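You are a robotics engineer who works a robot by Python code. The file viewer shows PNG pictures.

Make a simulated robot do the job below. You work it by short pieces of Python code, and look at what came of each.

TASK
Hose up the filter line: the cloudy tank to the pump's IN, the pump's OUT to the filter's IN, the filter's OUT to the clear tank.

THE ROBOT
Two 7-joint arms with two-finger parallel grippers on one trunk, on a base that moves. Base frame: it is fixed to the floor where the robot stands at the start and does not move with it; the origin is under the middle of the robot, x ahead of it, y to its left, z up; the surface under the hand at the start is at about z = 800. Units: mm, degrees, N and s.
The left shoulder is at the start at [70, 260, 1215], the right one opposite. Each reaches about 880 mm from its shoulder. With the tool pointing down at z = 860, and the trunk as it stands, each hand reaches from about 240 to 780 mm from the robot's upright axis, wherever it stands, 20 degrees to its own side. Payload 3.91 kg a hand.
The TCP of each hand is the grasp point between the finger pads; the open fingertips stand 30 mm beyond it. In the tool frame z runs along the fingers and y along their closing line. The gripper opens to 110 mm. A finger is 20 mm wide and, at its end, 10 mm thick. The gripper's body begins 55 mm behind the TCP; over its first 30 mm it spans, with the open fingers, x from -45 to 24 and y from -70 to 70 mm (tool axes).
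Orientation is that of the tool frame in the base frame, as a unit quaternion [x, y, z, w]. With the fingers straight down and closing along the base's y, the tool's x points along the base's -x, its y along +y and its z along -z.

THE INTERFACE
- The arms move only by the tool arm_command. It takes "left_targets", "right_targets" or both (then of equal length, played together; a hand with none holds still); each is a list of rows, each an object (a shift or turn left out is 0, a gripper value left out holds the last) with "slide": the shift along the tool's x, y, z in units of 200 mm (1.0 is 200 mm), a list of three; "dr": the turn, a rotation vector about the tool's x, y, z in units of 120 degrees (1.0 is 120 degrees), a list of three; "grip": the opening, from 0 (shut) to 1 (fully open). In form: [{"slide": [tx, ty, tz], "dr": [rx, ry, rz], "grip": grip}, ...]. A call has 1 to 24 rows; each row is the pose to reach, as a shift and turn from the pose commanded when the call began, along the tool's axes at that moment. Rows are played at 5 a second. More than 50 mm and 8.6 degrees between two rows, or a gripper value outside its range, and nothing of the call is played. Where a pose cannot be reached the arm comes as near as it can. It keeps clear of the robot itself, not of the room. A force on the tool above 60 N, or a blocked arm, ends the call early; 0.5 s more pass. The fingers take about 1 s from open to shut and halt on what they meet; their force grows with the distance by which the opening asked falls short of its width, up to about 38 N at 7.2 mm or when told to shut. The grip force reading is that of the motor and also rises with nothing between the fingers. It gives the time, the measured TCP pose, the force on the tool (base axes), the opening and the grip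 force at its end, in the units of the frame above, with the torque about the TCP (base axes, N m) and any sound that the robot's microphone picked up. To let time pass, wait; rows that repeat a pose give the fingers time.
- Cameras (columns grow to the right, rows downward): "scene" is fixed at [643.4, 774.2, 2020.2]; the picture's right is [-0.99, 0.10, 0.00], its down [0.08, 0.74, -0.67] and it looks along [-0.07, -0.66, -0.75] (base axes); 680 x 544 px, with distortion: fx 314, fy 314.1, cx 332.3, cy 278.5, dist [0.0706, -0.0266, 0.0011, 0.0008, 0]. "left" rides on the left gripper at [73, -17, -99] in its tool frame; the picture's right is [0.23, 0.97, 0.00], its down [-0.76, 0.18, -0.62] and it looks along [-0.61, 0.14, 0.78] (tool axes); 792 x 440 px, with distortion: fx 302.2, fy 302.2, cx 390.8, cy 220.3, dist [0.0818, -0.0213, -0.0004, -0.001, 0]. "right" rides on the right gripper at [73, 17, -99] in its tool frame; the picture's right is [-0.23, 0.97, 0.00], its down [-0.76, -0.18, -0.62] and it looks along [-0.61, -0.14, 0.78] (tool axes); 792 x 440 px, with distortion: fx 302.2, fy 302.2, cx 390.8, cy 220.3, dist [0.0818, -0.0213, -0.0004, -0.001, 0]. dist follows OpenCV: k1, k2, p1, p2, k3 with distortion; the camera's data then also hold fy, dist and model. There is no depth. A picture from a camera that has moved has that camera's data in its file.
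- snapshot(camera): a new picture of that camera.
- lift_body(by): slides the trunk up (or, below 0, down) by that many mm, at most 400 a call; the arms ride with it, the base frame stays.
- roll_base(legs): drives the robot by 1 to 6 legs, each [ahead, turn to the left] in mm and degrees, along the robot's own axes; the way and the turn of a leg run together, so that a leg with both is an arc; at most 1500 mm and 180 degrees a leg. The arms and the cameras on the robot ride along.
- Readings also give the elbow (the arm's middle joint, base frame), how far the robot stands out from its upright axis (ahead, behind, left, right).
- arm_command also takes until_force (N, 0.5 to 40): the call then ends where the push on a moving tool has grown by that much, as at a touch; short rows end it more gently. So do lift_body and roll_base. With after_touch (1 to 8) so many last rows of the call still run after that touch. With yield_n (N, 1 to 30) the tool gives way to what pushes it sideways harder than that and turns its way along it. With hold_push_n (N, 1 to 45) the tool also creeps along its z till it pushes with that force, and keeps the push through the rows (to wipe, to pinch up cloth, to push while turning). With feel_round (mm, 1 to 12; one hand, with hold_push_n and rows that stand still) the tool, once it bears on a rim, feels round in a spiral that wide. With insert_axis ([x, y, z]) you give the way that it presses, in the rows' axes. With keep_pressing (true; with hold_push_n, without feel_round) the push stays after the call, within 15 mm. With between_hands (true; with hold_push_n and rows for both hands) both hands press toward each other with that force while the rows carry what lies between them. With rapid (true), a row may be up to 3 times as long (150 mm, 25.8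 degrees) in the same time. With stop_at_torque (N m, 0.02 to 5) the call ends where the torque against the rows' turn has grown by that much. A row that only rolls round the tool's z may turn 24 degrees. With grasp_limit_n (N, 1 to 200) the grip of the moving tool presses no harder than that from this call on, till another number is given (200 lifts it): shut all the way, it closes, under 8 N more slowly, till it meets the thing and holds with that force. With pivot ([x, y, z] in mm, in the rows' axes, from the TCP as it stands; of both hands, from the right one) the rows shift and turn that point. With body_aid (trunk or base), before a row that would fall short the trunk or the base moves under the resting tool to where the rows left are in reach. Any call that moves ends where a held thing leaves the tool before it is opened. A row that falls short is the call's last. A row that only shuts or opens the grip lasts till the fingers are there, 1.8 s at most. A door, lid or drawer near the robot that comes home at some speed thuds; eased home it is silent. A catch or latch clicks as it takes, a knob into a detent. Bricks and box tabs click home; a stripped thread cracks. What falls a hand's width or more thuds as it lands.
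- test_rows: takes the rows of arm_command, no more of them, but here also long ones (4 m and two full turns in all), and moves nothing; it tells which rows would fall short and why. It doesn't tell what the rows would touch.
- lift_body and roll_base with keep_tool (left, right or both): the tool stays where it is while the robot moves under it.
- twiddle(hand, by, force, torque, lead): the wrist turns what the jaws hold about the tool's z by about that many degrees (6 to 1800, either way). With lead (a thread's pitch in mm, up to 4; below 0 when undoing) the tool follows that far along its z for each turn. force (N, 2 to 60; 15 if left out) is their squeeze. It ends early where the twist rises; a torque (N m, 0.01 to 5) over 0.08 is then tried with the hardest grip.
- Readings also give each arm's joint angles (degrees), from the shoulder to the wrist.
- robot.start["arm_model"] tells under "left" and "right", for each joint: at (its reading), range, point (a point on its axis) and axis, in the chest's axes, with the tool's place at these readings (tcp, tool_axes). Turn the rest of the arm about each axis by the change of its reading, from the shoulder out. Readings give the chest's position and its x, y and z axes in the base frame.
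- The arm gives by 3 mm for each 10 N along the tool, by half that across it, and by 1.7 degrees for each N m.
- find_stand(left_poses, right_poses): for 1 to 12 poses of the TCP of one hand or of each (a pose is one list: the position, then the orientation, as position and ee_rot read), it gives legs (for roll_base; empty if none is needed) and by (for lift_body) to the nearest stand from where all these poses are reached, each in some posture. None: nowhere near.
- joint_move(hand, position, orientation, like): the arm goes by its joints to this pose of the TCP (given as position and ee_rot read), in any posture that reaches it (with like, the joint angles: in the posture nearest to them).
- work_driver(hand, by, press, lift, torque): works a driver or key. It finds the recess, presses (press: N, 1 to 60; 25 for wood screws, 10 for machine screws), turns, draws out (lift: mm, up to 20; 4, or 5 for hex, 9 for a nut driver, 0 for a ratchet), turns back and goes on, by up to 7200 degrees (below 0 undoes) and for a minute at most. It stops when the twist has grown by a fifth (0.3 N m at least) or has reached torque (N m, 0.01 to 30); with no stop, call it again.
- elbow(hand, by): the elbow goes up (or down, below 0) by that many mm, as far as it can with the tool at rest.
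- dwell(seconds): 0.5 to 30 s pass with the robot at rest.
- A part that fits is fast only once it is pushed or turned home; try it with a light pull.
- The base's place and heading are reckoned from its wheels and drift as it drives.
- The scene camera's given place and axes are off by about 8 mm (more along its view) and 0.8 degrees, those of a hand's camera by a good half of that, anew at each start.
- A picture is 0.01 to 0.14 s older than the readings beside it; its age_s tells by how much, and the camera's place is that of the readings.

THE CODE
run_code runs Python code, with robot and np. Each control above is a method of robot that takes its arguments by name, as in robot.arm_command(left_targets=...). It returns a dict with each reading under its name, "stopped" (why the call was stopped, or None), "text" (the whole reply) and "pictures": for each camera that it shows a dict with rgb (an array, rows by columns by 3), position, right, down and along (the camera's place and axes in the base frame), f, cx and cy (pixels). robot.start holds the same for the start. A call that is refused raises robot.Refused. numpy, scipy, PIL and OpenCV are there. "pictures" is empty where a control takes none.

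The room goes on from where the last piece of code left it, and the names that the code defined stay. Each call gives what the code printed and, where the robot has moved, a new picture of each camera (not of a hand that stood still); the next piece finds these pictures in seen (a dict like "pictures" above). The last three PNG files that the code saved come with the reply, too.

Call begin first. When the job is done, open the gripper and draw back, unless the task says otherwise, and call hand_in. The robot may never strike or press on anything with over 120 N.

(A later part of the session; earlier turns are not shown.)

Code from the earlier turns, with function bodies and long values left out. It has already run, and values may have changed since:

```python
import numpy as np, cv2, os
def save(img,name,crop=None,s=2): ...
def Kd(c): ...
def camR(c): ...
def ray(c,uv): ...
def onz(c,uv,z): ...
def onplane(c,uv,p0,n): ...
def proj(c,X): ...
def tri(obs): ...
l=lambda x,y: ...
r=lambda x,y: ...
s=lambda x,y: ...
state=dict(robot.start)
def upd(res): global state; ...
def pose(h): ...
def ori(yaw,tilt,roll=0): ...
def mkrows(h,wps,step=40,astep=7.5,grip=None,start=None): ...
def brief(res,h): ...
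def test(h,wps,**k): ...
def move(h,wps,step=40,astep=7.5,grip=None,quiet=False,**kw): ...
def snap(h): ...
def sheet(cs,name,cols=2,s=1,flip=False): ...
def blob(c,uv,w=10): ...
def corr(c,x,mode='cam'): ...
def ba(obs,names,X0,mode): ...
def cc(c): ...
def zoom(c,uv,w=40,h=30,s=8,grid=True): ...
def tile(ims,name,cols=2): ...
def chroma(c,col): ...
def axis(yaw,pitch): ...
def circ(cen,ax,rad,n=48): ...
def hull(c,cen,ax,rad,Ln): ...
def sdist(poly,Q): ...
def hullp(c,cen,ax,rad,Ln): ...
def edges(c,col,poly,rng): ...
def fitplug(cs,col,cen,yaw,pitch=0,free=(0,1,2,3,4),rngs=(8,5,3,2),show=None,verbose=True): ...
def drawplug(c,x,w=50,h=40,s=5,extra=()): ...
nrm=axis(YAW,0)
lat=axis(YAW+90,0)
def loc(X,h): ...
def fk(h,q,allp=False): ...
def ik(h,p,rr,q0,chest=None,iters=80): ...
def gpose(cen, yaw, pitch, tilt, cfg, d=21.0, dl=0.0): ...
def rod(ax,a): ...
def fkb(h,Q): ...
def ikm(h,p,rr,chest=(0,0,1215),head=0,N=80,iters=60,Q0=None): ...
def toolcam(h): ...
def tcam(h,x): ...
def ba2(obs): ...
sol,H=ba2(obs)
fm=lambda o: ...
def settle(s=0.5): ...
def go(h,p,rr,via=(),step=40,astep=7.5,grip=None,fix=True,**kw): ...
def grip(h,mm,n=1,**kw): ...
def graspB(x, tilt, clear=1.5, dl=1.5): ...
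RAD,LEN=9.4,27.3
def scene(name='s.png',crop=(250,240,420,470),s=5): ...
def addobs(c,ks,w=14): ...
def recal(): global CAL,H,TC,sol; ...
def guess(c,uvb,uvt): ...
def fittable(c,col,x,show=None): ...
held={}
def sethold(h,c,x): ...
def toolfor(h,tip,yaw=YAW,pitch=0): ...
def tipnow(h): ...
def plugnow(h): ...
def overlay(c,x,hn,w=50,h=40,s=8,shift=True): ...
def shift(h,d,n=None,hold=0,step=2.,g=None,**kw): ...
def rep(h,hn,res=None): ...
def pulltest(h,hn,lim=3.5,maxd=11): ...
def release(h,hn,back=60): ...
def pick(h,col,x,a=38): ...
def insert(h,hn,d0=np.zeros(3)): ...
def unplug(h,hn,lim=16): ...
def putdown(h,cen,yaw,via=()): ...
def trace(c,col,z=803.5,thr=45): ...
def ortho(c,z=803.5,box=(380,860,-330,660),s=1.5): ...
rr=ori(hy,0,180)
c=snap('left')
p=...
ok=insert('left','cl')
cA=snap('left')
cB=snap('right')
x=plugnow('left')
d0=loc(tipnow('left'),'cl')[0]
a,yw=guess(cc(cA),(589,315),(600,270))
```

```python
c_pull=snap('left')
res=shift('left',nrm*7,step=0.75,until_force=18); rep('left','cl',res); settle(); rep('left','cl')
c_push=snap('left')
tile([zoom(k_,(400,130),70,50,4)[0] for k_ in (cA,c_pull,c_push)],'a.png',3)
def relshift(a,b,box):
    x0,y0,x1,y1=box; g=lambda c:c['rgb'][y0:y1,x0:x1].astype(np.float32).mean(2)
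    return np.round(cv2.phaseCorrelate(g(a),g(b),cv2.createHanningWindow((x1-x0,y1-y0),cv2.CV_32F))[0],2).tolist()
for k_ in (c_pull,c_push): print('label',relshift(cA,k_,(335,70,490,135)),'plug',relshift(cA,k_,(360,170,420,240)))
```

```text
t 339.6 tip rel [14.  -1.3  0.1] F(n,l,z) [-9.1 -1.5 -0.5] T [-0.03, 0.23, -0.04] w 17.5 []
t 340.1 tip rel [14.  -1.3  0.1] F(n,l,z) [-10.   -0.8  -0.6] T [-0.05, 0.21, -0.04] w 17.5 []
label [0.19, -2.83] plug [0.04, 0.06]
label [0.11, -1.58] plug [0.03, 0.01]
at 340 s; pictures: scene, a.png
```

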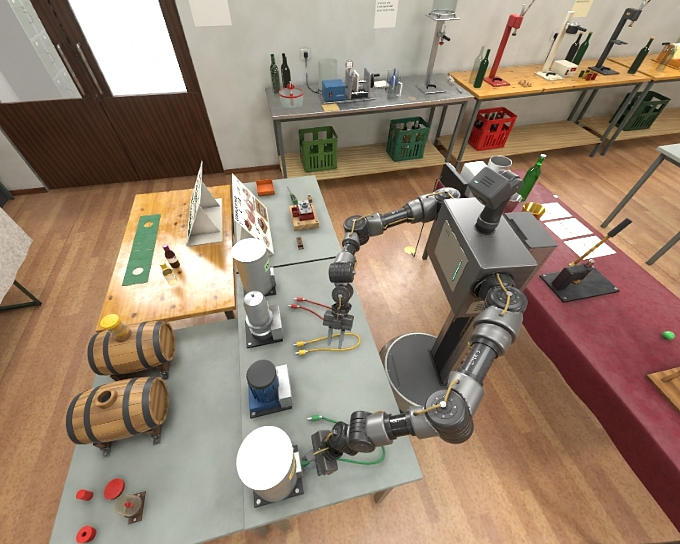

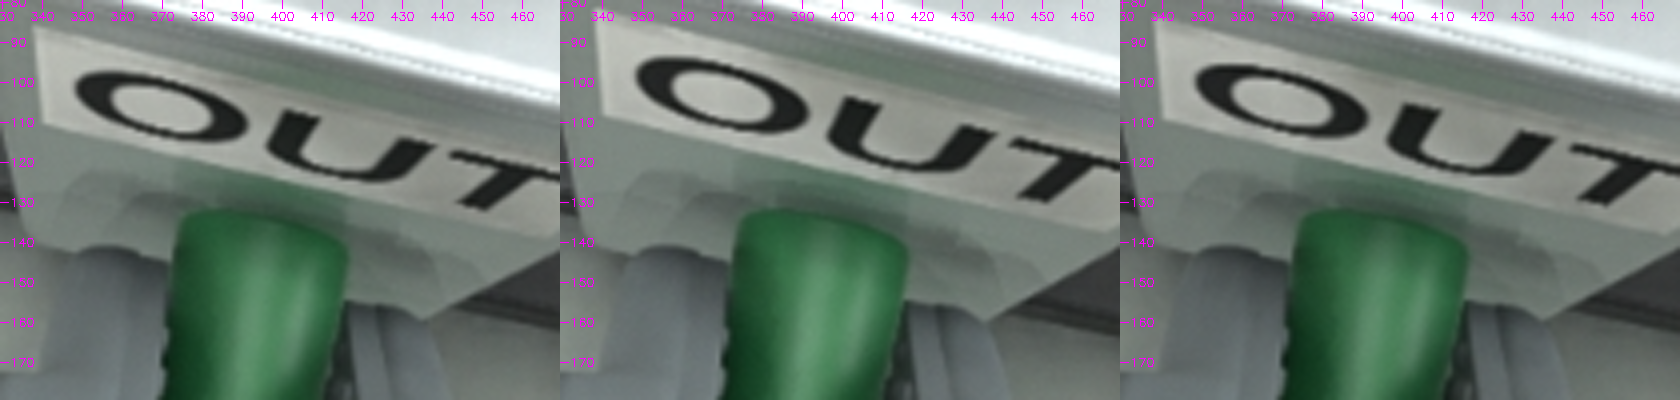

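```python
res=shift('left',nrm*3.5,step=0.75,hold=2,until_force=12); rep('left','cl',res)
c_push=snap('left'); print('label',relshift(cA,c_push,(335,70,490,135)))
def unload(h,hn):
    for i in range(8):
        F=np.array(state[h+'_ft_force'])@nrm
        if F>-2.5: break
        res=shift(h,-nrm*min(3,-F*0.3),n=1,hold=3); rep(h,hn,res)
unload('left','cl')
release('left','cl',back=70)
cS=snap('left')
p,rr=graspB(np.r_[a,yw,2],39)
go('left',p+[0,0,45],rr,via=[(np.array([640,470,925.]),None)],grip=34/110,step=25)
c=snap('left'); G2=fittable(cc(c),'g',fitplug([cc(c)],'g',a,yw,2,free=(0,1,3),rngs=(14,10,6,3)),'a.png'); save(cS,'b.png',(200,0,700,300),2)
```

```text
t 341.7 tip rel [15.1 -2.  -0.4] F(n,l,z) [-17.8  -1.4  -0.7] T [-0.06, 0.43, -0.08] w 17.5 []
label [-0.04, 0.07]
t 342.6 tip rel [15.  -1.9 -0.5] F(n,l,z) [-11.   -1.2  -0.9] T [-0.02, 0.4, -0.02] w 17.5 []
t 343.5 tip rel [15.  -1.9 -0.3] F(n,l,z) [-4.9  0.6  0.2] T [0.0, 0.2, 0.01] w 17.5 []
t 344.4 tip rel [15.5 -1.2 -0.6] F(n,l,z) [-1.9  0.4 -0.1] T [-0.03, 0.19, -0.02] w 17.5 []
t 345.1 tip rel [15.5 -1.1 -0.6] F(n,l,z) [-0.2 -0.9 -2.3] T [-0.03, 0.19, -0.03] w 17.5 []
left t 346.3 pos [685.1, 539.2, 867.0] F [-0.3, 0.2, 0.8] T [0.03, -0.01, 0.02] w 32.4 gf 0.0 stop None
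    ["left joints allow a turn about the tool's z of: [120.0, -360.0]"]
left t 349.3 at [646.2 534.6 928.5] err [-0.8  0.1  2.5] 0.2 F [0.3, -0.8, -0.2] w 32.4 q [88, 61, -109, 81, -37, -14, -66] elb [277.6, 576.8, 1226.2]
pad on axis from -11.25 to 8.0 plug centre in tool [-1.  -0.  25.1]
left t 352.7 at [646.9 392.7 875.8] err [ 0.7  0.3 -0.3] 0.12 F [-0.3, 0.3, -0.3] w 34.2 q [81, 49, -109, 91, -36, -34, -51] elb [334.4, 530.2, 1191.3]
plug [661.3, 394.9, 811.0, 3.0, 2.0, 9.4, 27.3] med 0.27 n [107]
plug [661.5, 394.9, 809.9, 2.9, 2.2, 9.4, 27.3] med 0.24 n [106]
at 353 s; pictures: scene, left, a.png, b.png
```

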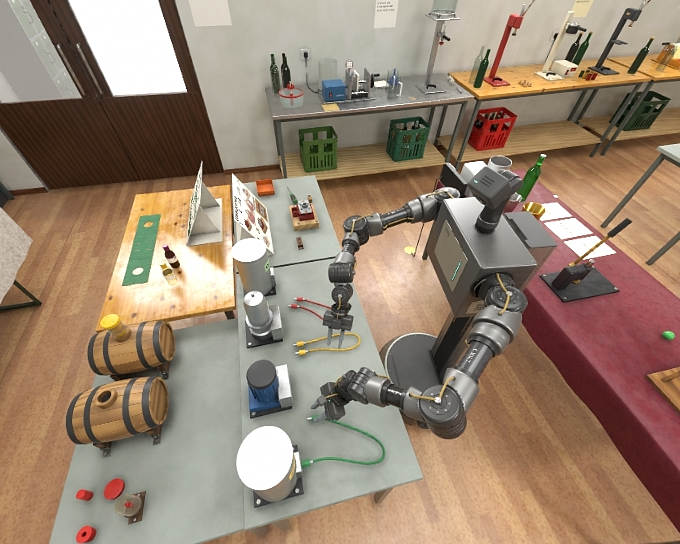

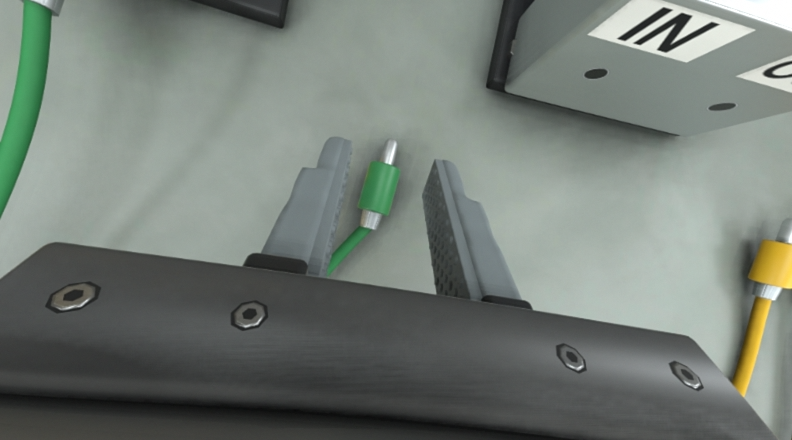

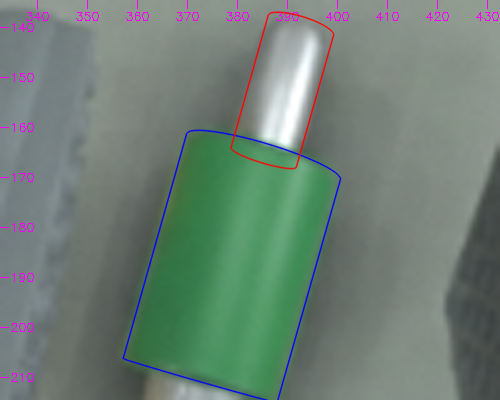

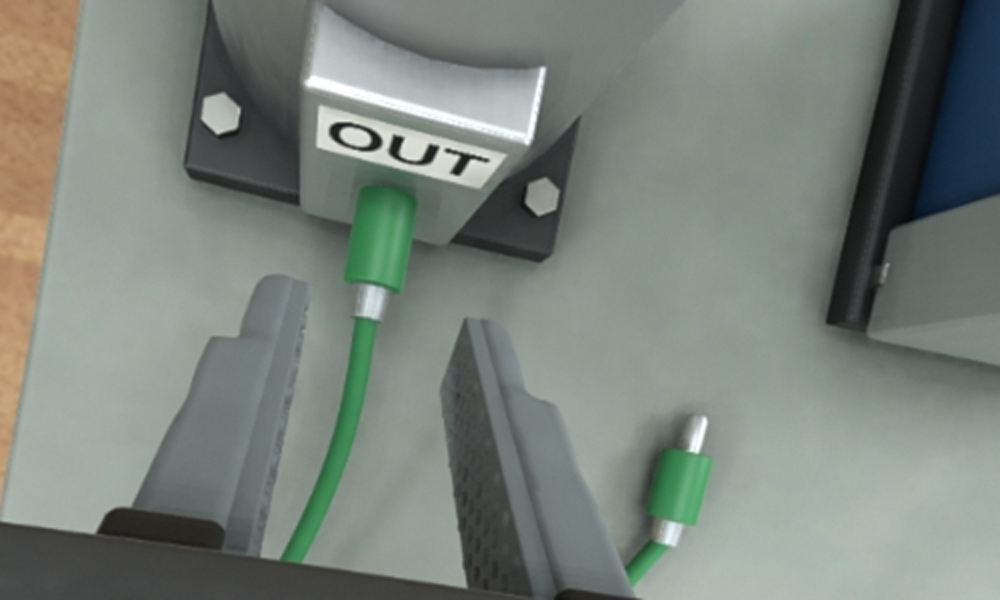

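```python
addobs(c,['pin','pout'],20); recal()
go('right',np.array([600,80,925.]),ori(60,30),grip=1.0,fix=False)
G2=pick('left','g',G2,a=35)
def carry(h,hn,up=35):
    p0,r0=pose(h)
    p1,r1=toolfor(h,H[hn]-nrm*35); p2,r2=toolfor(h,H[hn]-nrm*8)
    test(h,[(p0+[0,0,up],r0),(p1,r1),(p2,r2),(p2+nrm*31,r2)])
    go(h,p1,r1,via=[(p0+[-3,0,up],r0)],step=14,astep=4,fix=False)
    go(h,p2,r2,step=6)
    rep(h,hn)
def look(h,hn):
    global cA,cB
    cA=snap(h); cB=snap('right' if h=='left' else 'left'); x=plugnow(h)
    tile([overlay(cA,x,hn,80,80,5),overlay(cB,x,hn,33,33,12)[:800,:800] if False else overlay(cB,x,hn,40,40,10)],'a.png')
carry('left','pin'); look('left','pin')
```

```text
85 pin pred [596.7  74.7] found [595.4  73.3] area 169
85 pout pred [722.6 108.1] found [721.7 106.4] area 147
rms 0.3940235375423103 L [0.45, 2.58, 11.42, 0.39, 0.06, 0.05] R [-3.21, -1.14, 2.12, 0.24, -0.26, 0.18] finger [ 9.8 55.9 28.6]
[0.3 0.5 0.4 0.1 0.1 0.1 0.3 0.4 0.5 0.1 0.  0.1]
   cl [714.9 544.  849.6] [0.4 0.3 0.7]
   pin [743.2 314.8 850.6] [0.4 0.3 0.5]
   pout [752.4 245.3 850.2] [0.4 0.3 0.5]
   fin [779.7  26.7 851.3] [0.5 0.5 0.7]
   fout [788.4 -42.7 851.6] [0.5 0.3 0.6]
   clr [ 818.3 -270.3  851.6] [0.6 0.4 0.7]
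right t 354.5 at [599.   77.7 926.3] err [-1.  -2.3  1.3] 0.26 F [0.4, -0.5, 0.2] w 110.1 q [78, 4, -87, 73, -58, -15, 92] elb [444.2, -252.3, 1166.6]
pad on axis from -11.25 to 6.5 plug centre in tool [-0.7 -0.  26.1]
left t 356.7 at [646.7 394.6 844.8] err [ 0.4  0.5 -0.3] 0.42 F [-0.4, -0.1, 0.0] w 34.2 q [80, 49, -112, 87, -29, -28, -58] elb [333.0, 531.3, 1182.1]
left t 358.6 at [647.  393.7 830.2] err [ 0.7 -0.4 -0.9] 0.23 F [0.3, 0.2, -0.1] w 34.2 q [78, 48, -113, 86, -27, -28, -59] elb [338.5, 520.7, 1174.8]
plug [660.9, 394.7, 809.6, 2.9, 0.4, 9.4, 27.3] med 0.23 n [142]
in tool [-1.4 -0.3 24.8]
left t 359.4 pos [647.2, 393.9, 829.9] F [0.6, -0.4, -0.8] T [0.01, -0.01, 0.01] w 17.3 gf 38.4 stop None
    ["left joints allow a turn about the tool's z of: [130.0, -360.0]"]
left t 359.9 pos [647.2, 393.9, 829.8] F [-0.4, -0.4, 0.7] T [0.01, 0.01, -0.04] w 17.3 gf 38.3 stop None
held [-1.4  0.  24.8] tilt 36.84564718974501
every row is in reach
left t 362.8 at [663.6 304.1 870.9] err [-1.8 -0.7 -0.4] 0.2 F [-0.2, -0.5, -1.1] w 17.3 q [81, 38, -107, 88, -44, -36, -42] elb [382.9, 465.3, 1186.0]
left t 365.6 at [693.4 309.2 871.2] err [ 1.2  0.9 -0.1] 0.43 F [-0.2, 0.4, 0.6] w 17.3 q [81, 35, -107, 80, -42, -32, -45] elb [387.8, 453.9, 1185.2]
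t 365.6 tip rel [-6.7  0.9 -0.1] F(n,l,z) [-0.1  0.4  0.6] T [-0.02, 0.01, -0.01] w 17.3 []
left hole pred [408.2  93.2] found [405.2  92.2] area 123
right hole pred [425.8 241. ] found [424.8 240.6] area 24
at 366 s; pictures: scene, right, left, a.png
```

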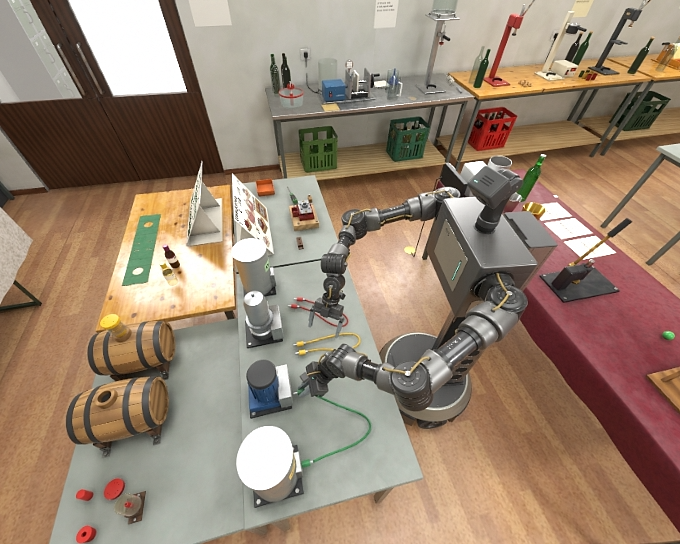

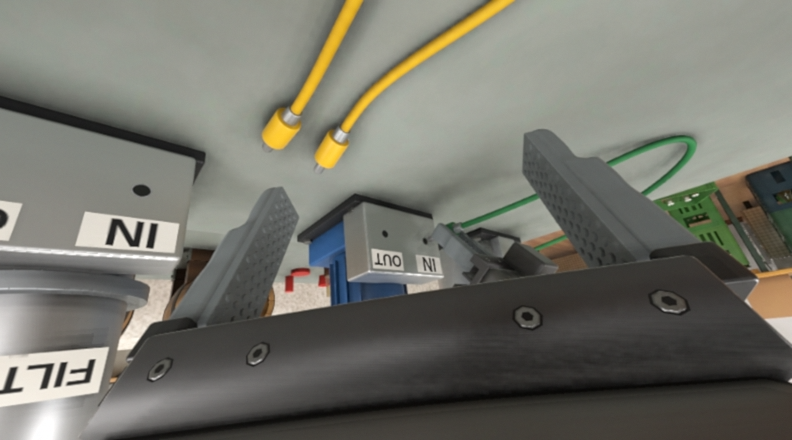

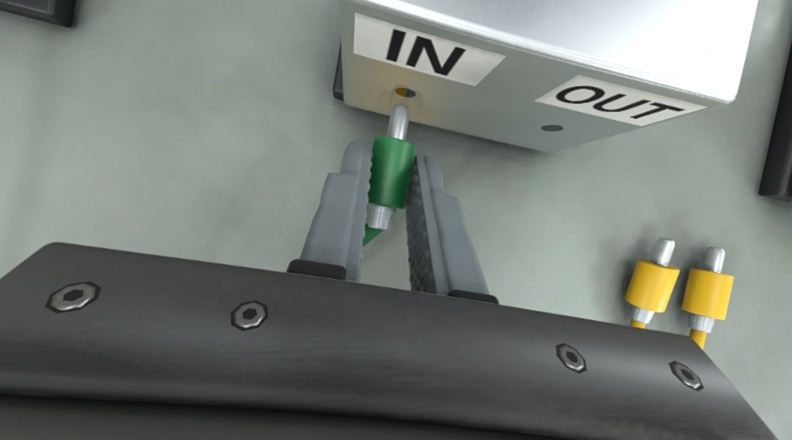

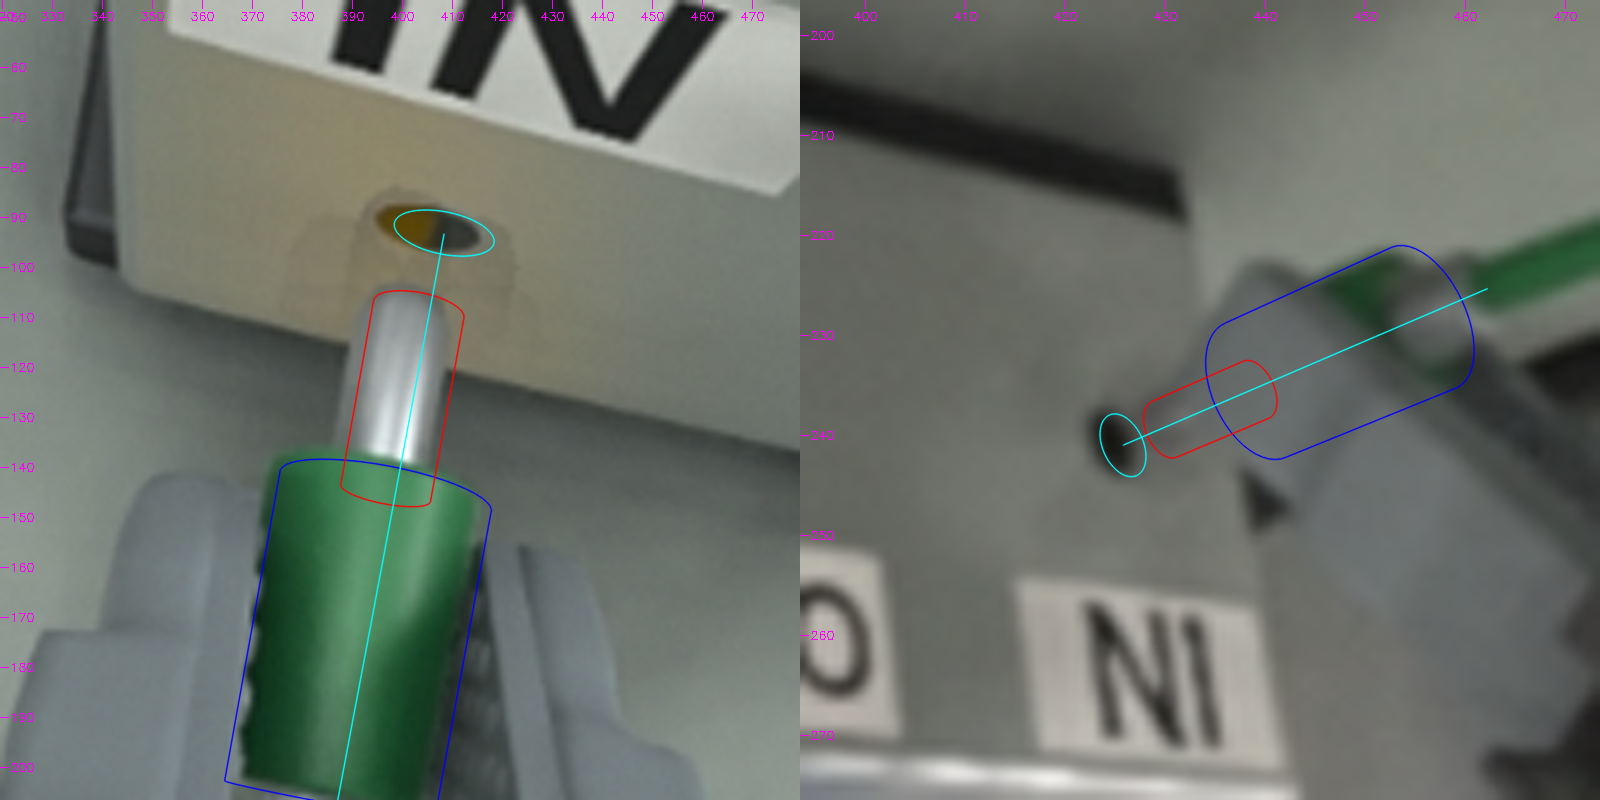

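```python
shift('left',-lat*0.5+nrm*2,n=2,hold=1); settle()
ok=insert('left','pin'); print(ok); look('left','pin')
def finish(h,hn,back=70):
    c0=snap(h); d0=loc(tipnow(h),hn)[0]
    pulltest(h,hn,lim=3,maxd=13); c1=snap(h)
    print('depth change',round(loc(tipnow(h),hn)[0]-d0,1),'label shift',relshift(c0,c1,(335,70,490,135) if h=='left' else (320,105,460,152)))
    res=shift(h,nrm*7.5,step=0.75,hold=2,until_force=20); rep(h,hn,res)
    unload(h,hn); release(h,hn,back)
if ok: finish('left','pin')
cB=snap('right'); tile([zoom(cB,(430,235),50,35,10)[0]],'b.png',1)
```

```text
t 371.3 tip rel [10.   0.6  0.3] F(n,l,z) [-1.1  0.2  0.8] T [0.02, 0.0, -0.02] w 17.3 ["stopped in row 19 (left hand): the force on the tool changed by as much as was asked; the commanded pose now lies on the row's line, as far along as the tool got"]
t 371.8 tip rel [10.   0.6  0.2] F(n,l,z) [-1.3 -1.7 -0.9] T [-0.03, 0.0, -0.09] w 17.3 []
t 375.3 tip rel [15.2  0.4  0.5] F(n,l,z) [-15.6  -0.8   1.2] T [-0.06, 0.26, -0.1] w 17.3 ['heard: snap']
t 375.9 tip rel [15.2  0.4  0.4] F(n,l,z) [-16.2  -1.5   1.1] T [-0.07, 0.25, -0.1] w 17.3 []
True
left hole pred [395.5 143.9] found [395.8 145.1] area 299
right hole pred [423.8 239.7] found [418.2 240.9] area 121
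t 376.7 tip rel [15.2  0.4  0.5] F(n,l,z) [-10.3  -1.3   0.2] T [-0.03, 0.18, -0.04] w 17.3 []
t 377.6 tip rel [15.2  0.5  0.5] F(n,l,z) [-5.4 -1.1  0.4] T [-0.04, 0.11, -0.03] w 17.3 []
t 378.5 tip rel [15.2  0.5  0.4] F(n,l,z) [-4.  -1.1  0.4] T [-0.02, 0.02, -0.07] w 17.3 []
t 379.4 tip rel [15.2  0.3  0.4] F(n,l,z) [-1.3 -1.1  0.2] T [0.0, 0.0, -0.04] w 17.3 []
t 380.3 tip rel [15.7  0.5 -0.4] F(n,l,z) [ 2.  -0.1  1.4] T [0.0, -0.06, -0.04] w 17.3 []
t 381.2 tip rel [15.6  0.5 -0.5] F(n,l,z) [ 5.1 -1.7  1.3] T [-0.01, -0.11, -0.01] w 17.3 []
depth change 0.4 label shift [0.32, -1.96]
t 384.0 tip rel [15.6  0.4 -0.6] F(n,l,z) [-13.7  -1.9   1.6] T [-0.07, 0.11, -0.04] w 17.3 []
t 384.9 tip rel [15.7  0.4 -0.5] F(n,l,z) [-6.2 -2.4  0.3] T [-0.07, 0.09, -0.08] w 17.3 []
t 385.8 tip rel [15.7  0.4 -0.6] F(n,l,z) [-2.3 -1.   0.3] T [0.02, 0.03, -0.05] w 17.3 []
t 386.5 tip rel [15.7  0.4 -0.6] F(n,l,z) [-2.3 -1.4  0.9] T [-0.05, 0.01, -0.06] w 17.3 []
left t 387.4 pos [715.5, 312.3, 870.7] F [0.4, 0.0, 0.5] T [0.03, -0.03, -0.03] w 32.4 gf 0.0 stop None
    ["left joints allow a turn about the tool's z of: [150.0, -360.0]"]
left t 390.3 at [676.5 307.4 930.6] err [-0.9  0.2  0.4] 0.0 F [0.5, -0.4, -0.1] w 32.4 q [86, 39, -103, 89, -52, -33, -39] elb [387.1, 471.8, 1218.0]
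at 390 s; pictures: scene, left, a.png, b.png
```

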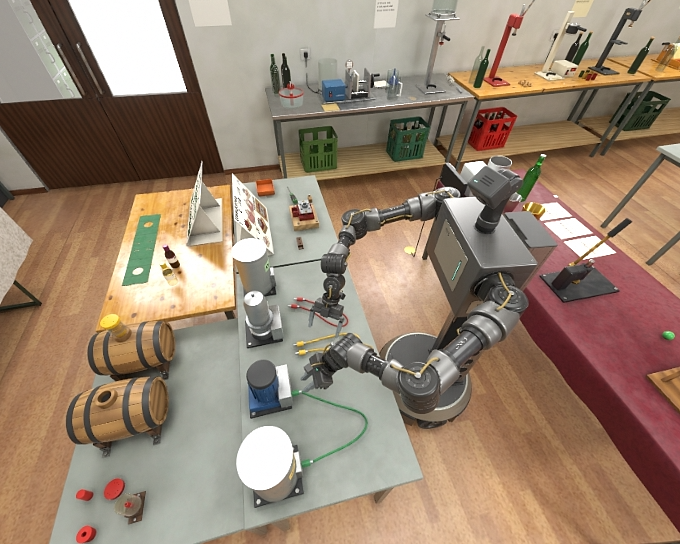

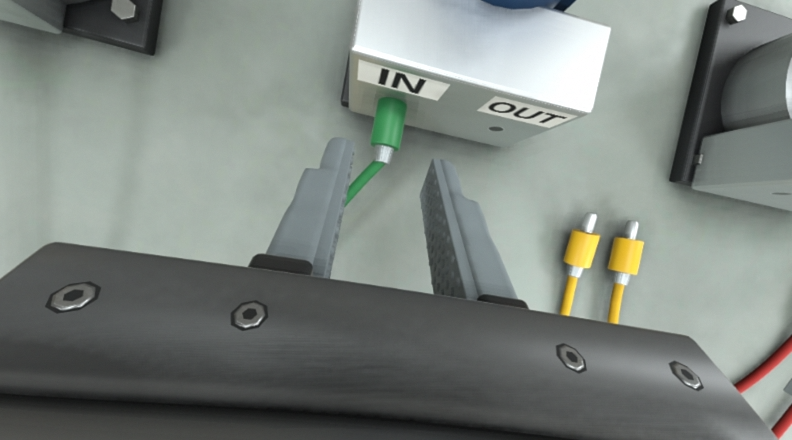

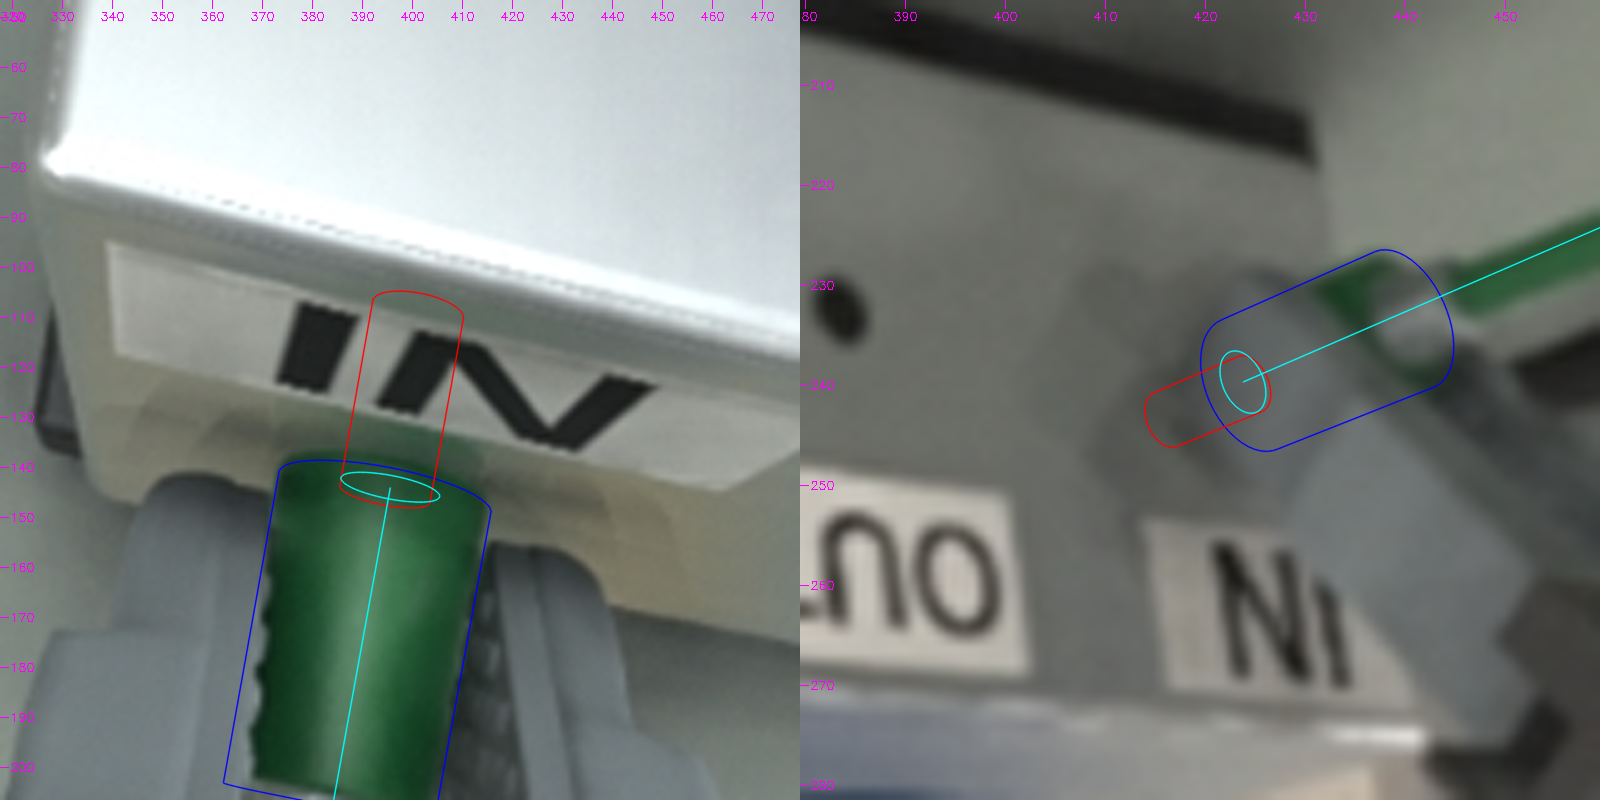

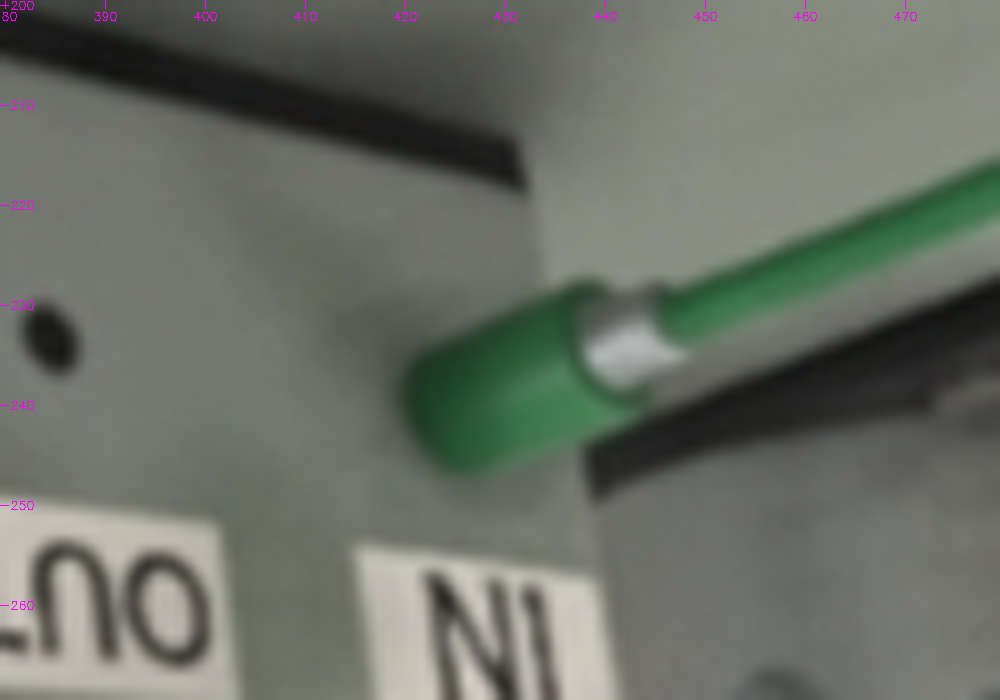

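```python
c=snap('left'); k=cc(c); a,yw=guess(k,(582,248),(591,214)); a2,yw2=guess(k,(626,255),(633,222)); print(a,yw,a2,yw2)
Y1=fittable(k,'y',np.r_[a,yw,3,RAD,LEN]); Y2=fittable(k,'y',np.r_[a2,yw2,3,RAD,LEN])
go('right',np.array([620,-85,930.]),ori(68,30),fix=False)
p,rr=graspB(Y1,35+max(0,Y1[4]))
test('left',[(p+[0,0,45],rr),(p,rr)])
go('left',p+[0,0,45],rr,via=[(np.array([670,200,925.]),None)],grip=27/110,step=25)
c=snap('left'); Y1=fittable(cc(c),'y',Y1,'a.png')
```

```text
[701.1 127.3 811. ] 7.226402869654247 [707.4  87.9 811. ] 11.186039448259558
plug [700.4, 128.3, 811.3, 8.1, 7.6, 9.4, 27.3] med 0.14 n [82]
plug [707.4, 88.1, 810.4, 10.6, 4.3, 9.4, 27.3] med 0.03 n [84]
right t 392.3 at [619.4 -84.3 930.2] err [-0.6  0.7  0.2] 0.18 F [0.0, 0.2, -0.2] w 110.1 q [79, 25, -87, 82, -57, -3, 76] elb [420.7, -390.0, 1178.6]
pad on axis from -11.25 to 8.25 plug centre in tool [-0.8 -0.  25.2]
every row is in reach
left t 397.2 at [684.7 126.6 876.8] err [0.6 0.6 1.5] 0.13 F [0.1, 1.1, -0.3] w 27.5 q [79, 14, -104, 77, -53, -46, -27] elb [439.5, 322.5, 1168.5]
plug [701.1, 129.2, 811.5, 10.7, 9.4, 9.4, 27.3] med 0.22 n [106]
at 397 s; pictures: scene, right, left, a.png
```

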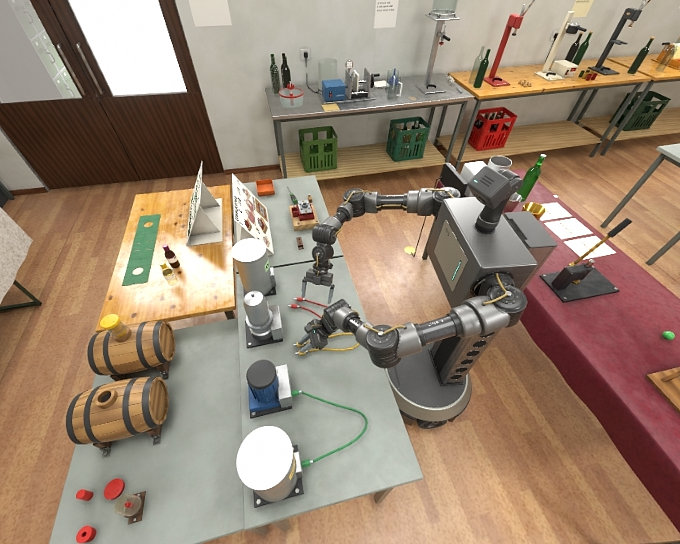

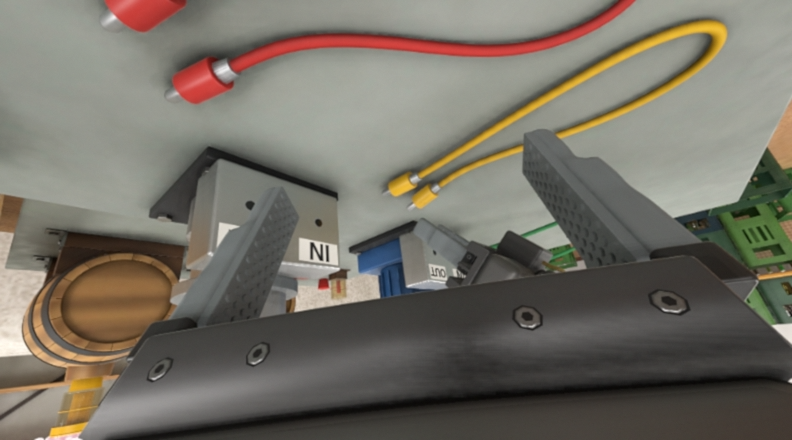

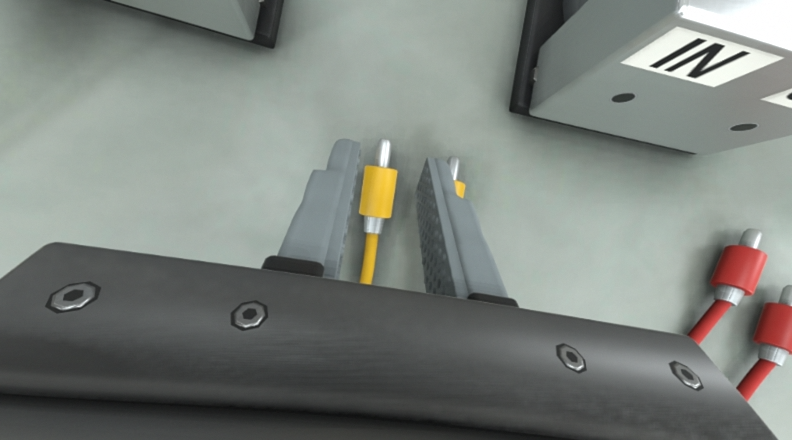

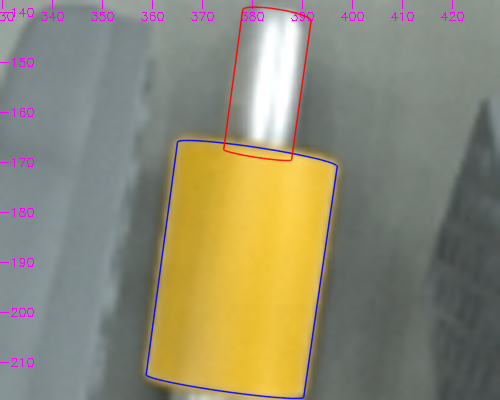

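```python
addobs(c,['fin','fout'],20); recal()
Y1=pick('left','y',Y1,a=34)
carry('left','pout'); look('left','pout')
```

```text
95 fin pred [624.   98.2] found [622.8  97.4] area 155
95 fout pred [744.5 127.9] found [743.  126.9] area 130
rms 0.3945835692803079 L [0.55, 2.75, 11.36, 0.42, 0.03, 0.08] R [-3.18, -1.14, 2.26, 0.26, -0.27, 0.19] finger [ 9.8 55.9 28.5]
[0.3 0.4 0.4 0.1 0.1 0.1 0.3 0.4 0.4 0.1 0.  0. ]
   cl [715.  543.9 849.6] [0.4 0.3 0.6]
   pin [743.1 314.7 850.7] [0.4 0.3 0.5]
   pout [752.3 245.2 850.2] [0.4 0.2 0.5]
   fin [780.  27. 851.] [0.4 0.2 0.4]
   fout [788.8 -42.5 851.1] [0.3 0.2 0.4]
   clr [ 818.3 -270.2  851.4] [0.6 0.4 0.6]
pad on axis from -12.25 to 7.75 plug centre in tool [ 0.3 -0.  25.5]
left t 399.5 at [685.3 127.2 844.7] err [1.7 1.3 0.8] 0.38 F [1.1, 0.8, -0.3] w 27.5 q [76, 11, -107, 73, -50, -48, -26] elb [433.5, 306.1, 1147.1]
left t 401.4 at [681.3 124.6 830.4] err [-2.3 -1.3  0.5] 0.51 F [0.4, -0.3, -0.2] w 27.5 q [75, 11, -108, 71, -48, -48, -27] elb [432.4, 303.2, 1141.5]
plug [700.7, 129.2, 810.7, 9.9, 4.7, 9.4, 27.3] med 0.24 n [143]
in tool [ 1.1 -0.9 28. ]
left t 402.2 pos [681.6, 124.7, 830.3] F [0.9, 0.7, 1.1] T [0.03, -0.03, 0.01] w 17.5 gf 38.3 stop None
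    ["left joints allow a turn about the tool's z of: [170.0, -320.0]"]
left t 402.8 pos [681.6, 124.6, 830.3] F [1.3, -0.3, 0.1] T [-0.04, -0.01, -0.01] w 17.5 gf 37.9 stop None
held [ 1.1  0.  28. ] tilt 38.28411041663413
every row is in reach
left t 406.0 at [670.9 235.4 870. ] err [ 0.8  0.8 -1.5] 0.66 F [0.1, -0.4, -0.8] w 17.5 q [82, 29, -108, 86, -46, -39, -34] elb [410.4, 418.5, 1183.9]
left t 407.9 at [696.4 237.6 871.9] err [-0.5 -0.5  0.4] 0.33 F [-0.4, 0.2, -0.8] w 17.5 q [82, 27, -108, 79, -46, -35, -37] elb [413.8, 403.5, 1183.6]
t 407.9 tip rel [-8.6 -0.2  0.2] F(n,l,z) [-0.4  0.2 -0.8] T [0.01, 0.01, 0.02] w 17.5 []
left hole pred [405.1  82.5] found [403.9  81.9] area 151
right hole pred [434.3 251. ] found [434.1 251.9] area 15
at 408 s; pictures: scene, left, a.png
```

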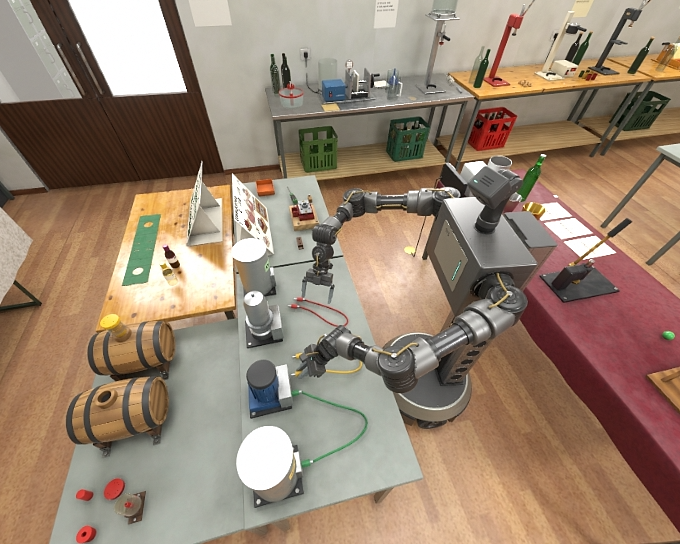

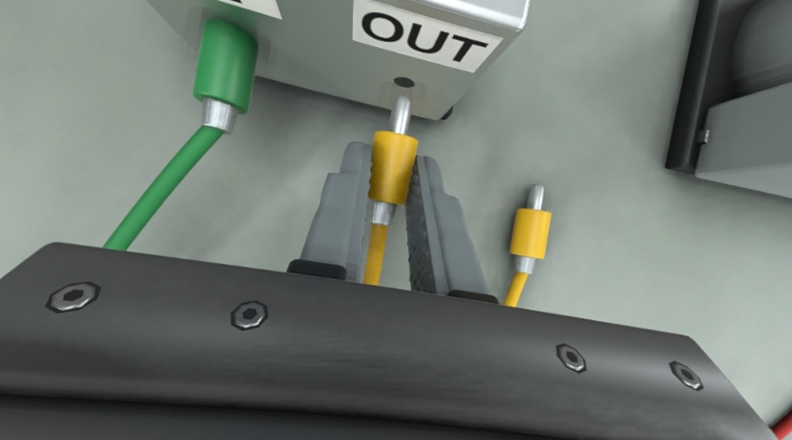

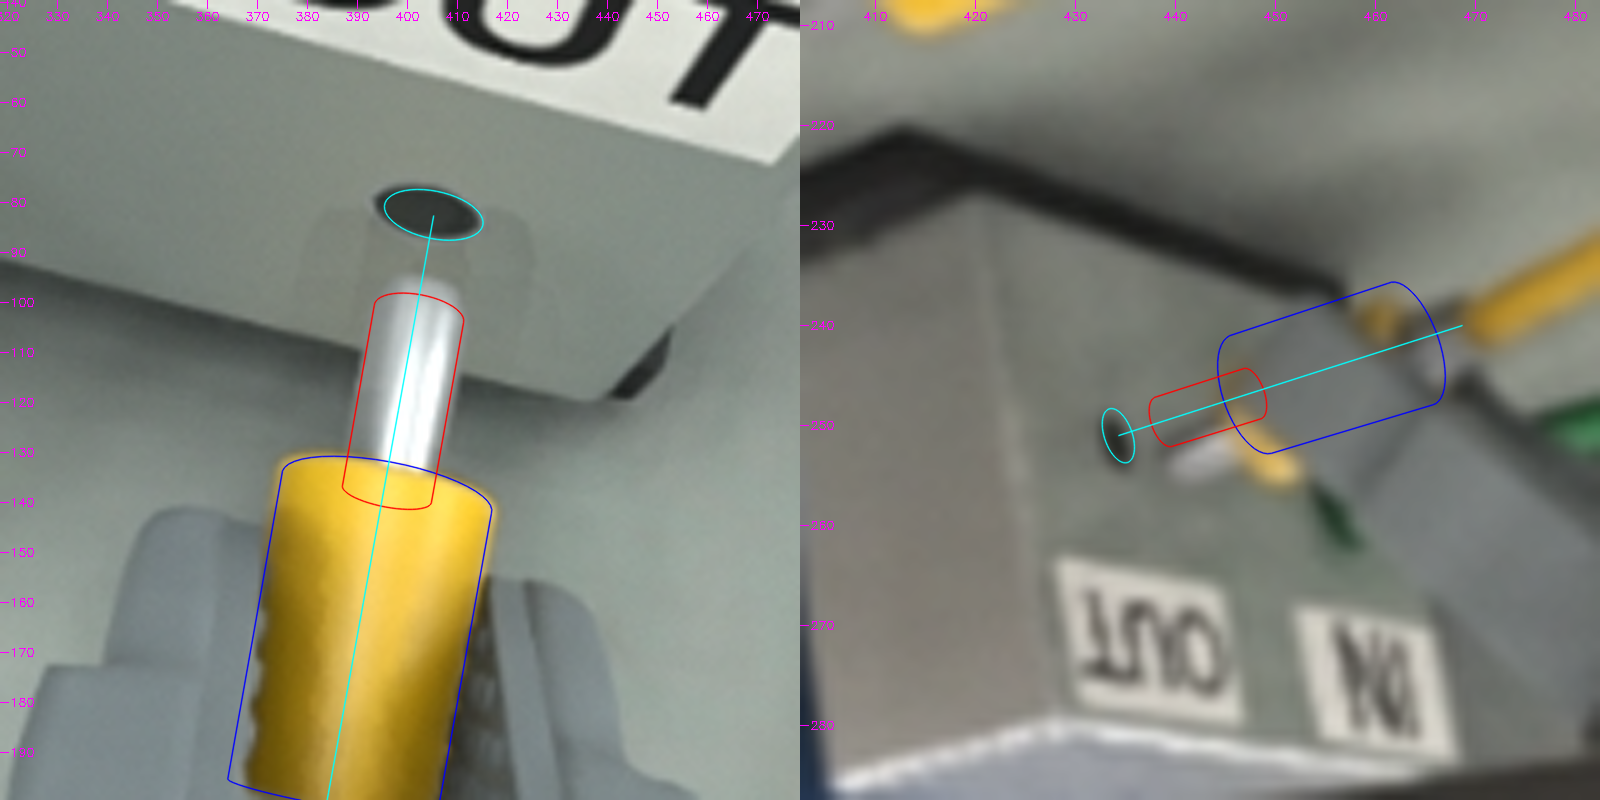

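```python
def fixhold(h,dz=0,dpitch=0,dlat=0):
    x=plugnow(h); p,rr=pose(h); x[2]+=dz; x[4]+=dpitch; x[:3]+=lat*dlat
    held[h]=(rr.inv().apply(x[:3]-p),rr.inv().apply(axis(x[3],x[4]))); print(held[h][0],np.degrees(np.arctan2(held[h][1][2],held[h][1][0])))
fixhold('left',1.3,4.5,-0.3)
go('left',*toolfor('left',H['pout']-nrm*7),step=3,astep=2); rep('left','pout'); look('left','pout')
```

```text
[ 1.9  0.3 27. ] 33.78411149770314
left t 409.4 at [700.5 238.8 871. ] err [ 1.1  0.1 -0.6] 0.31 F [0.2, -0.7, -0.6] w 17.5 q [82, 25, -107, 75, -49, -30, -38] elb [419.1, 394.2, 1189.4]
t 409.4 tip rel [-5.8  0.1 -0.4] F(n,l,z) [ 0.1 -0.7 -0.6] T [0.0, 0.01, 0.0] w 17.5 []
left hole pred [407.9  84.1] found [405.4  84.3] area 125
right hole pred [434.3 251. ] found [434.4 251.8] area 16
at 409 s; pictures: scene, left, a.png
```

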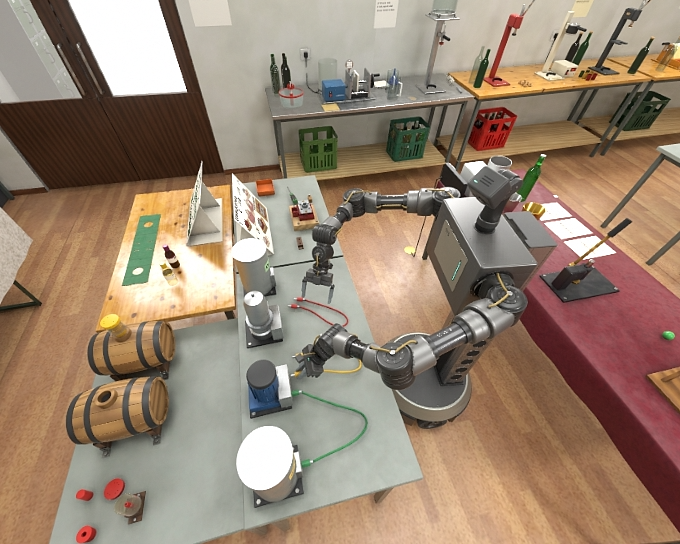

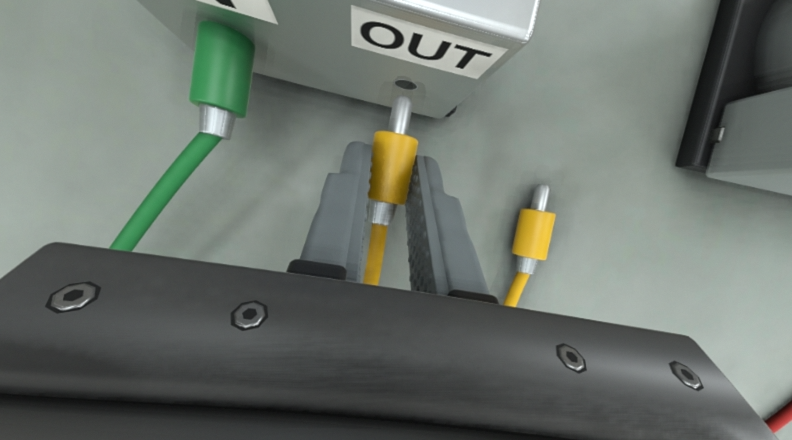

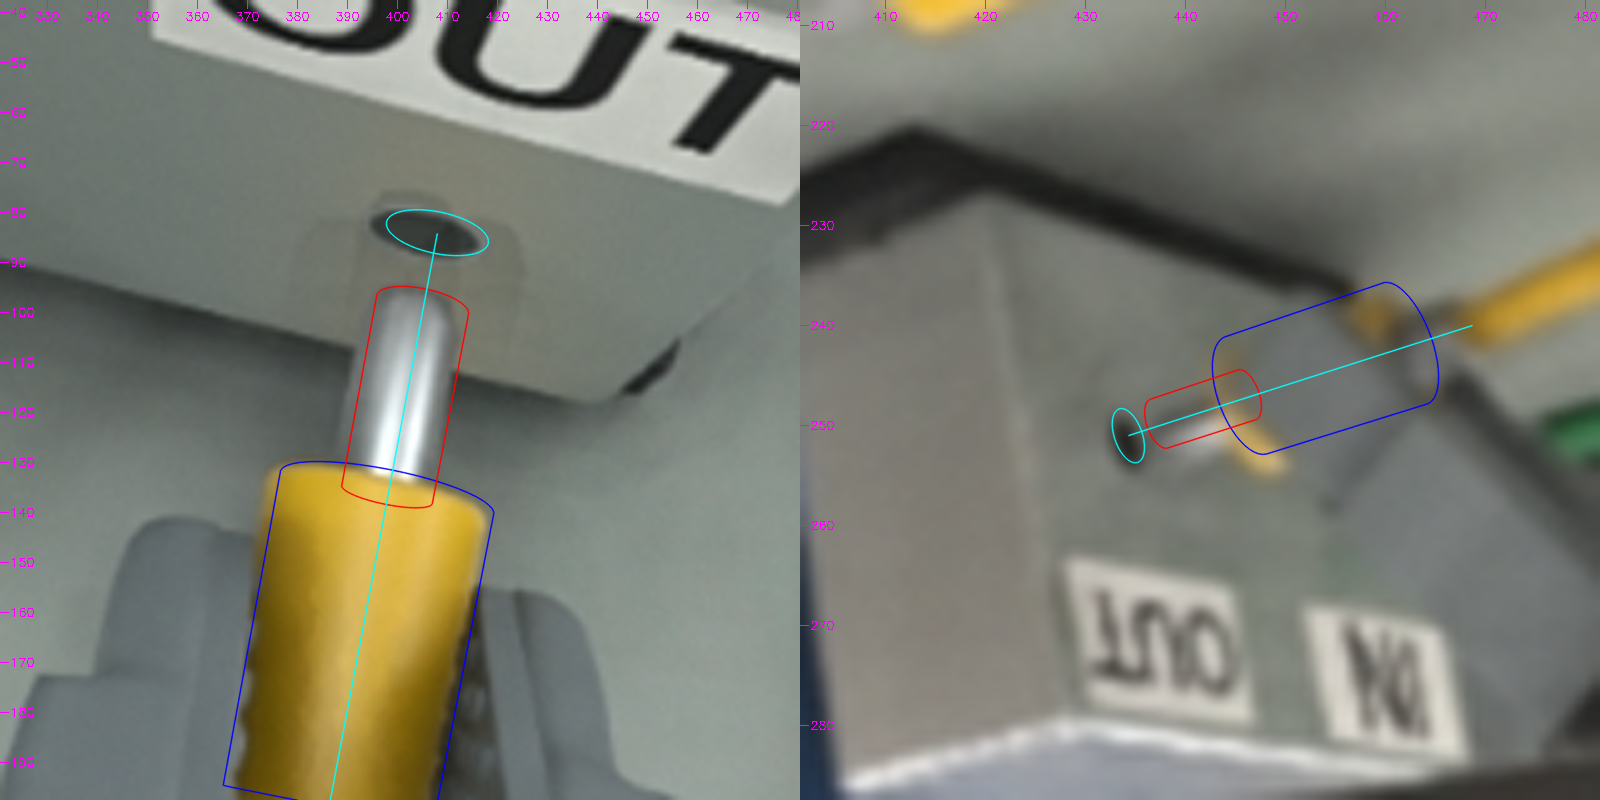

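```python
ok=insert('left','pout'); print(ok); look('left','pout')
if ok: finish('left','pout')
cB=snap('right'); tile([zoom(cB,(440,245),50,35,10)[0]],'b.png',1)
```

```text
t 412.9 tip rel [ 7.9 -0.4 -2.2] F(n,l,z) [ 2.3 -2.  -2.8] T [-0.07, 0.05, -0.09] w 17.5 ["stopped in row 15 (left hand): the force on the tool changed by as much as was asked; the commanded pose now lies on the row's line, as far along as the tool got"]
t 413.4 tip rel [ 7.7 -0.5 -2. ] F(n,l,z) [ 3.2 -2.7 -4.5] T [-0.11, 0.09, -0.1] w 17.5 []
t 417.8 tip rel [16.4  0.2 -2. ] F(n,l,z) [-8.9 -1.  -3.2] T [-0.04, 0.37, -0.06] w 17.5 ['heard: snap']
t 418.3 tip rel [16.4  0.1 -2. ] F(n,l,z) [-10.3  -1.   -1.6] T [-0.09, 0.29, 0.0] w 17.5 []
True
left hole pred [397.9 136.3] found [400.9 133.8] area 146
right hole pred [433.9 250.9] found [429.3 251.9] area 106
t 419.2 tip rel [16.4  0.1 -2. ] F(n,l,z) [-3.4 -2.9 -1.8] T [-0.05, 0.23, -0.09] w 17.5 []
t 420.1 tip rel [16.4  0.  -2. ] F(n,l,z) [-3.1 -3.9 -2.6] T [-0.06, 0.23, -0.07] w 17.5 []
t 421.0 tip rel [16.4  0.2 -1.9] F(n,l,z) [-1.6 -2.8 -4.5] T [-0.07, 0.28, -0.06] w 17.5 []
t 421.9 tip rel [16.4  0.1 -1.9] F(n,l,z) [ 3.1 -2.8 -2.8] T [-0.05, 0.11, -0.09] w 17.5 []
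depth change -0.0 label shift [0.68, -1.15]
t 424.7 tip rel [16.4 -0.  -2. ] F(n,l,z) [-15.   -0.7  -1.8] T [-0.04, 0.43, -0.01] w 17.5 []
t 425.6 tip rel [16.5  0.2 -1.9] F(n,l,z) [-8.7 -1.2 -2.2] T [-0.09, 0.35, -0.02] w 17.5 []
t 426.5 tip rel [16.5  0.1 -1.9] F(n,l,z) [-3.9 -2.8 -1.8] T [-0.01, 0.27, -0.03] w 17.5 []
t 427.4 tip rel [16.4  0.  -1.9] F(n,l,z) [-1.1 -0.4 -2.3] T [-0.02, 0.23, -0.04] w 17.5 []
t 428.1 tip rel [16.4  0.  -1.9] F(n,l,z) [-1.2 -0.7 -2.6] T [-0.03, 0.19, -0.03] w 17.5 []
left t 428.8 pos [722.1, 240.9, 871.1] F [0.5, 0.0, -0.7] T [0.0, 0.0, -0.01] w 32.5 gf 0.1 stop None
    ["left joints allow a turn about the tool's z of: [150.0, -360.0]"]
left t 431.9 at [685.5 237.7 930.8] err [1.7 1.8 0.5] 0.0 F [0.0, 0.4, 0.7] w 32.5 q [87, 28, -103, 84, -59, -31, -32] elb [416.7, 413.6, 1220.3]
at 432 s; pictures: scene, left, a.png, b.png
```

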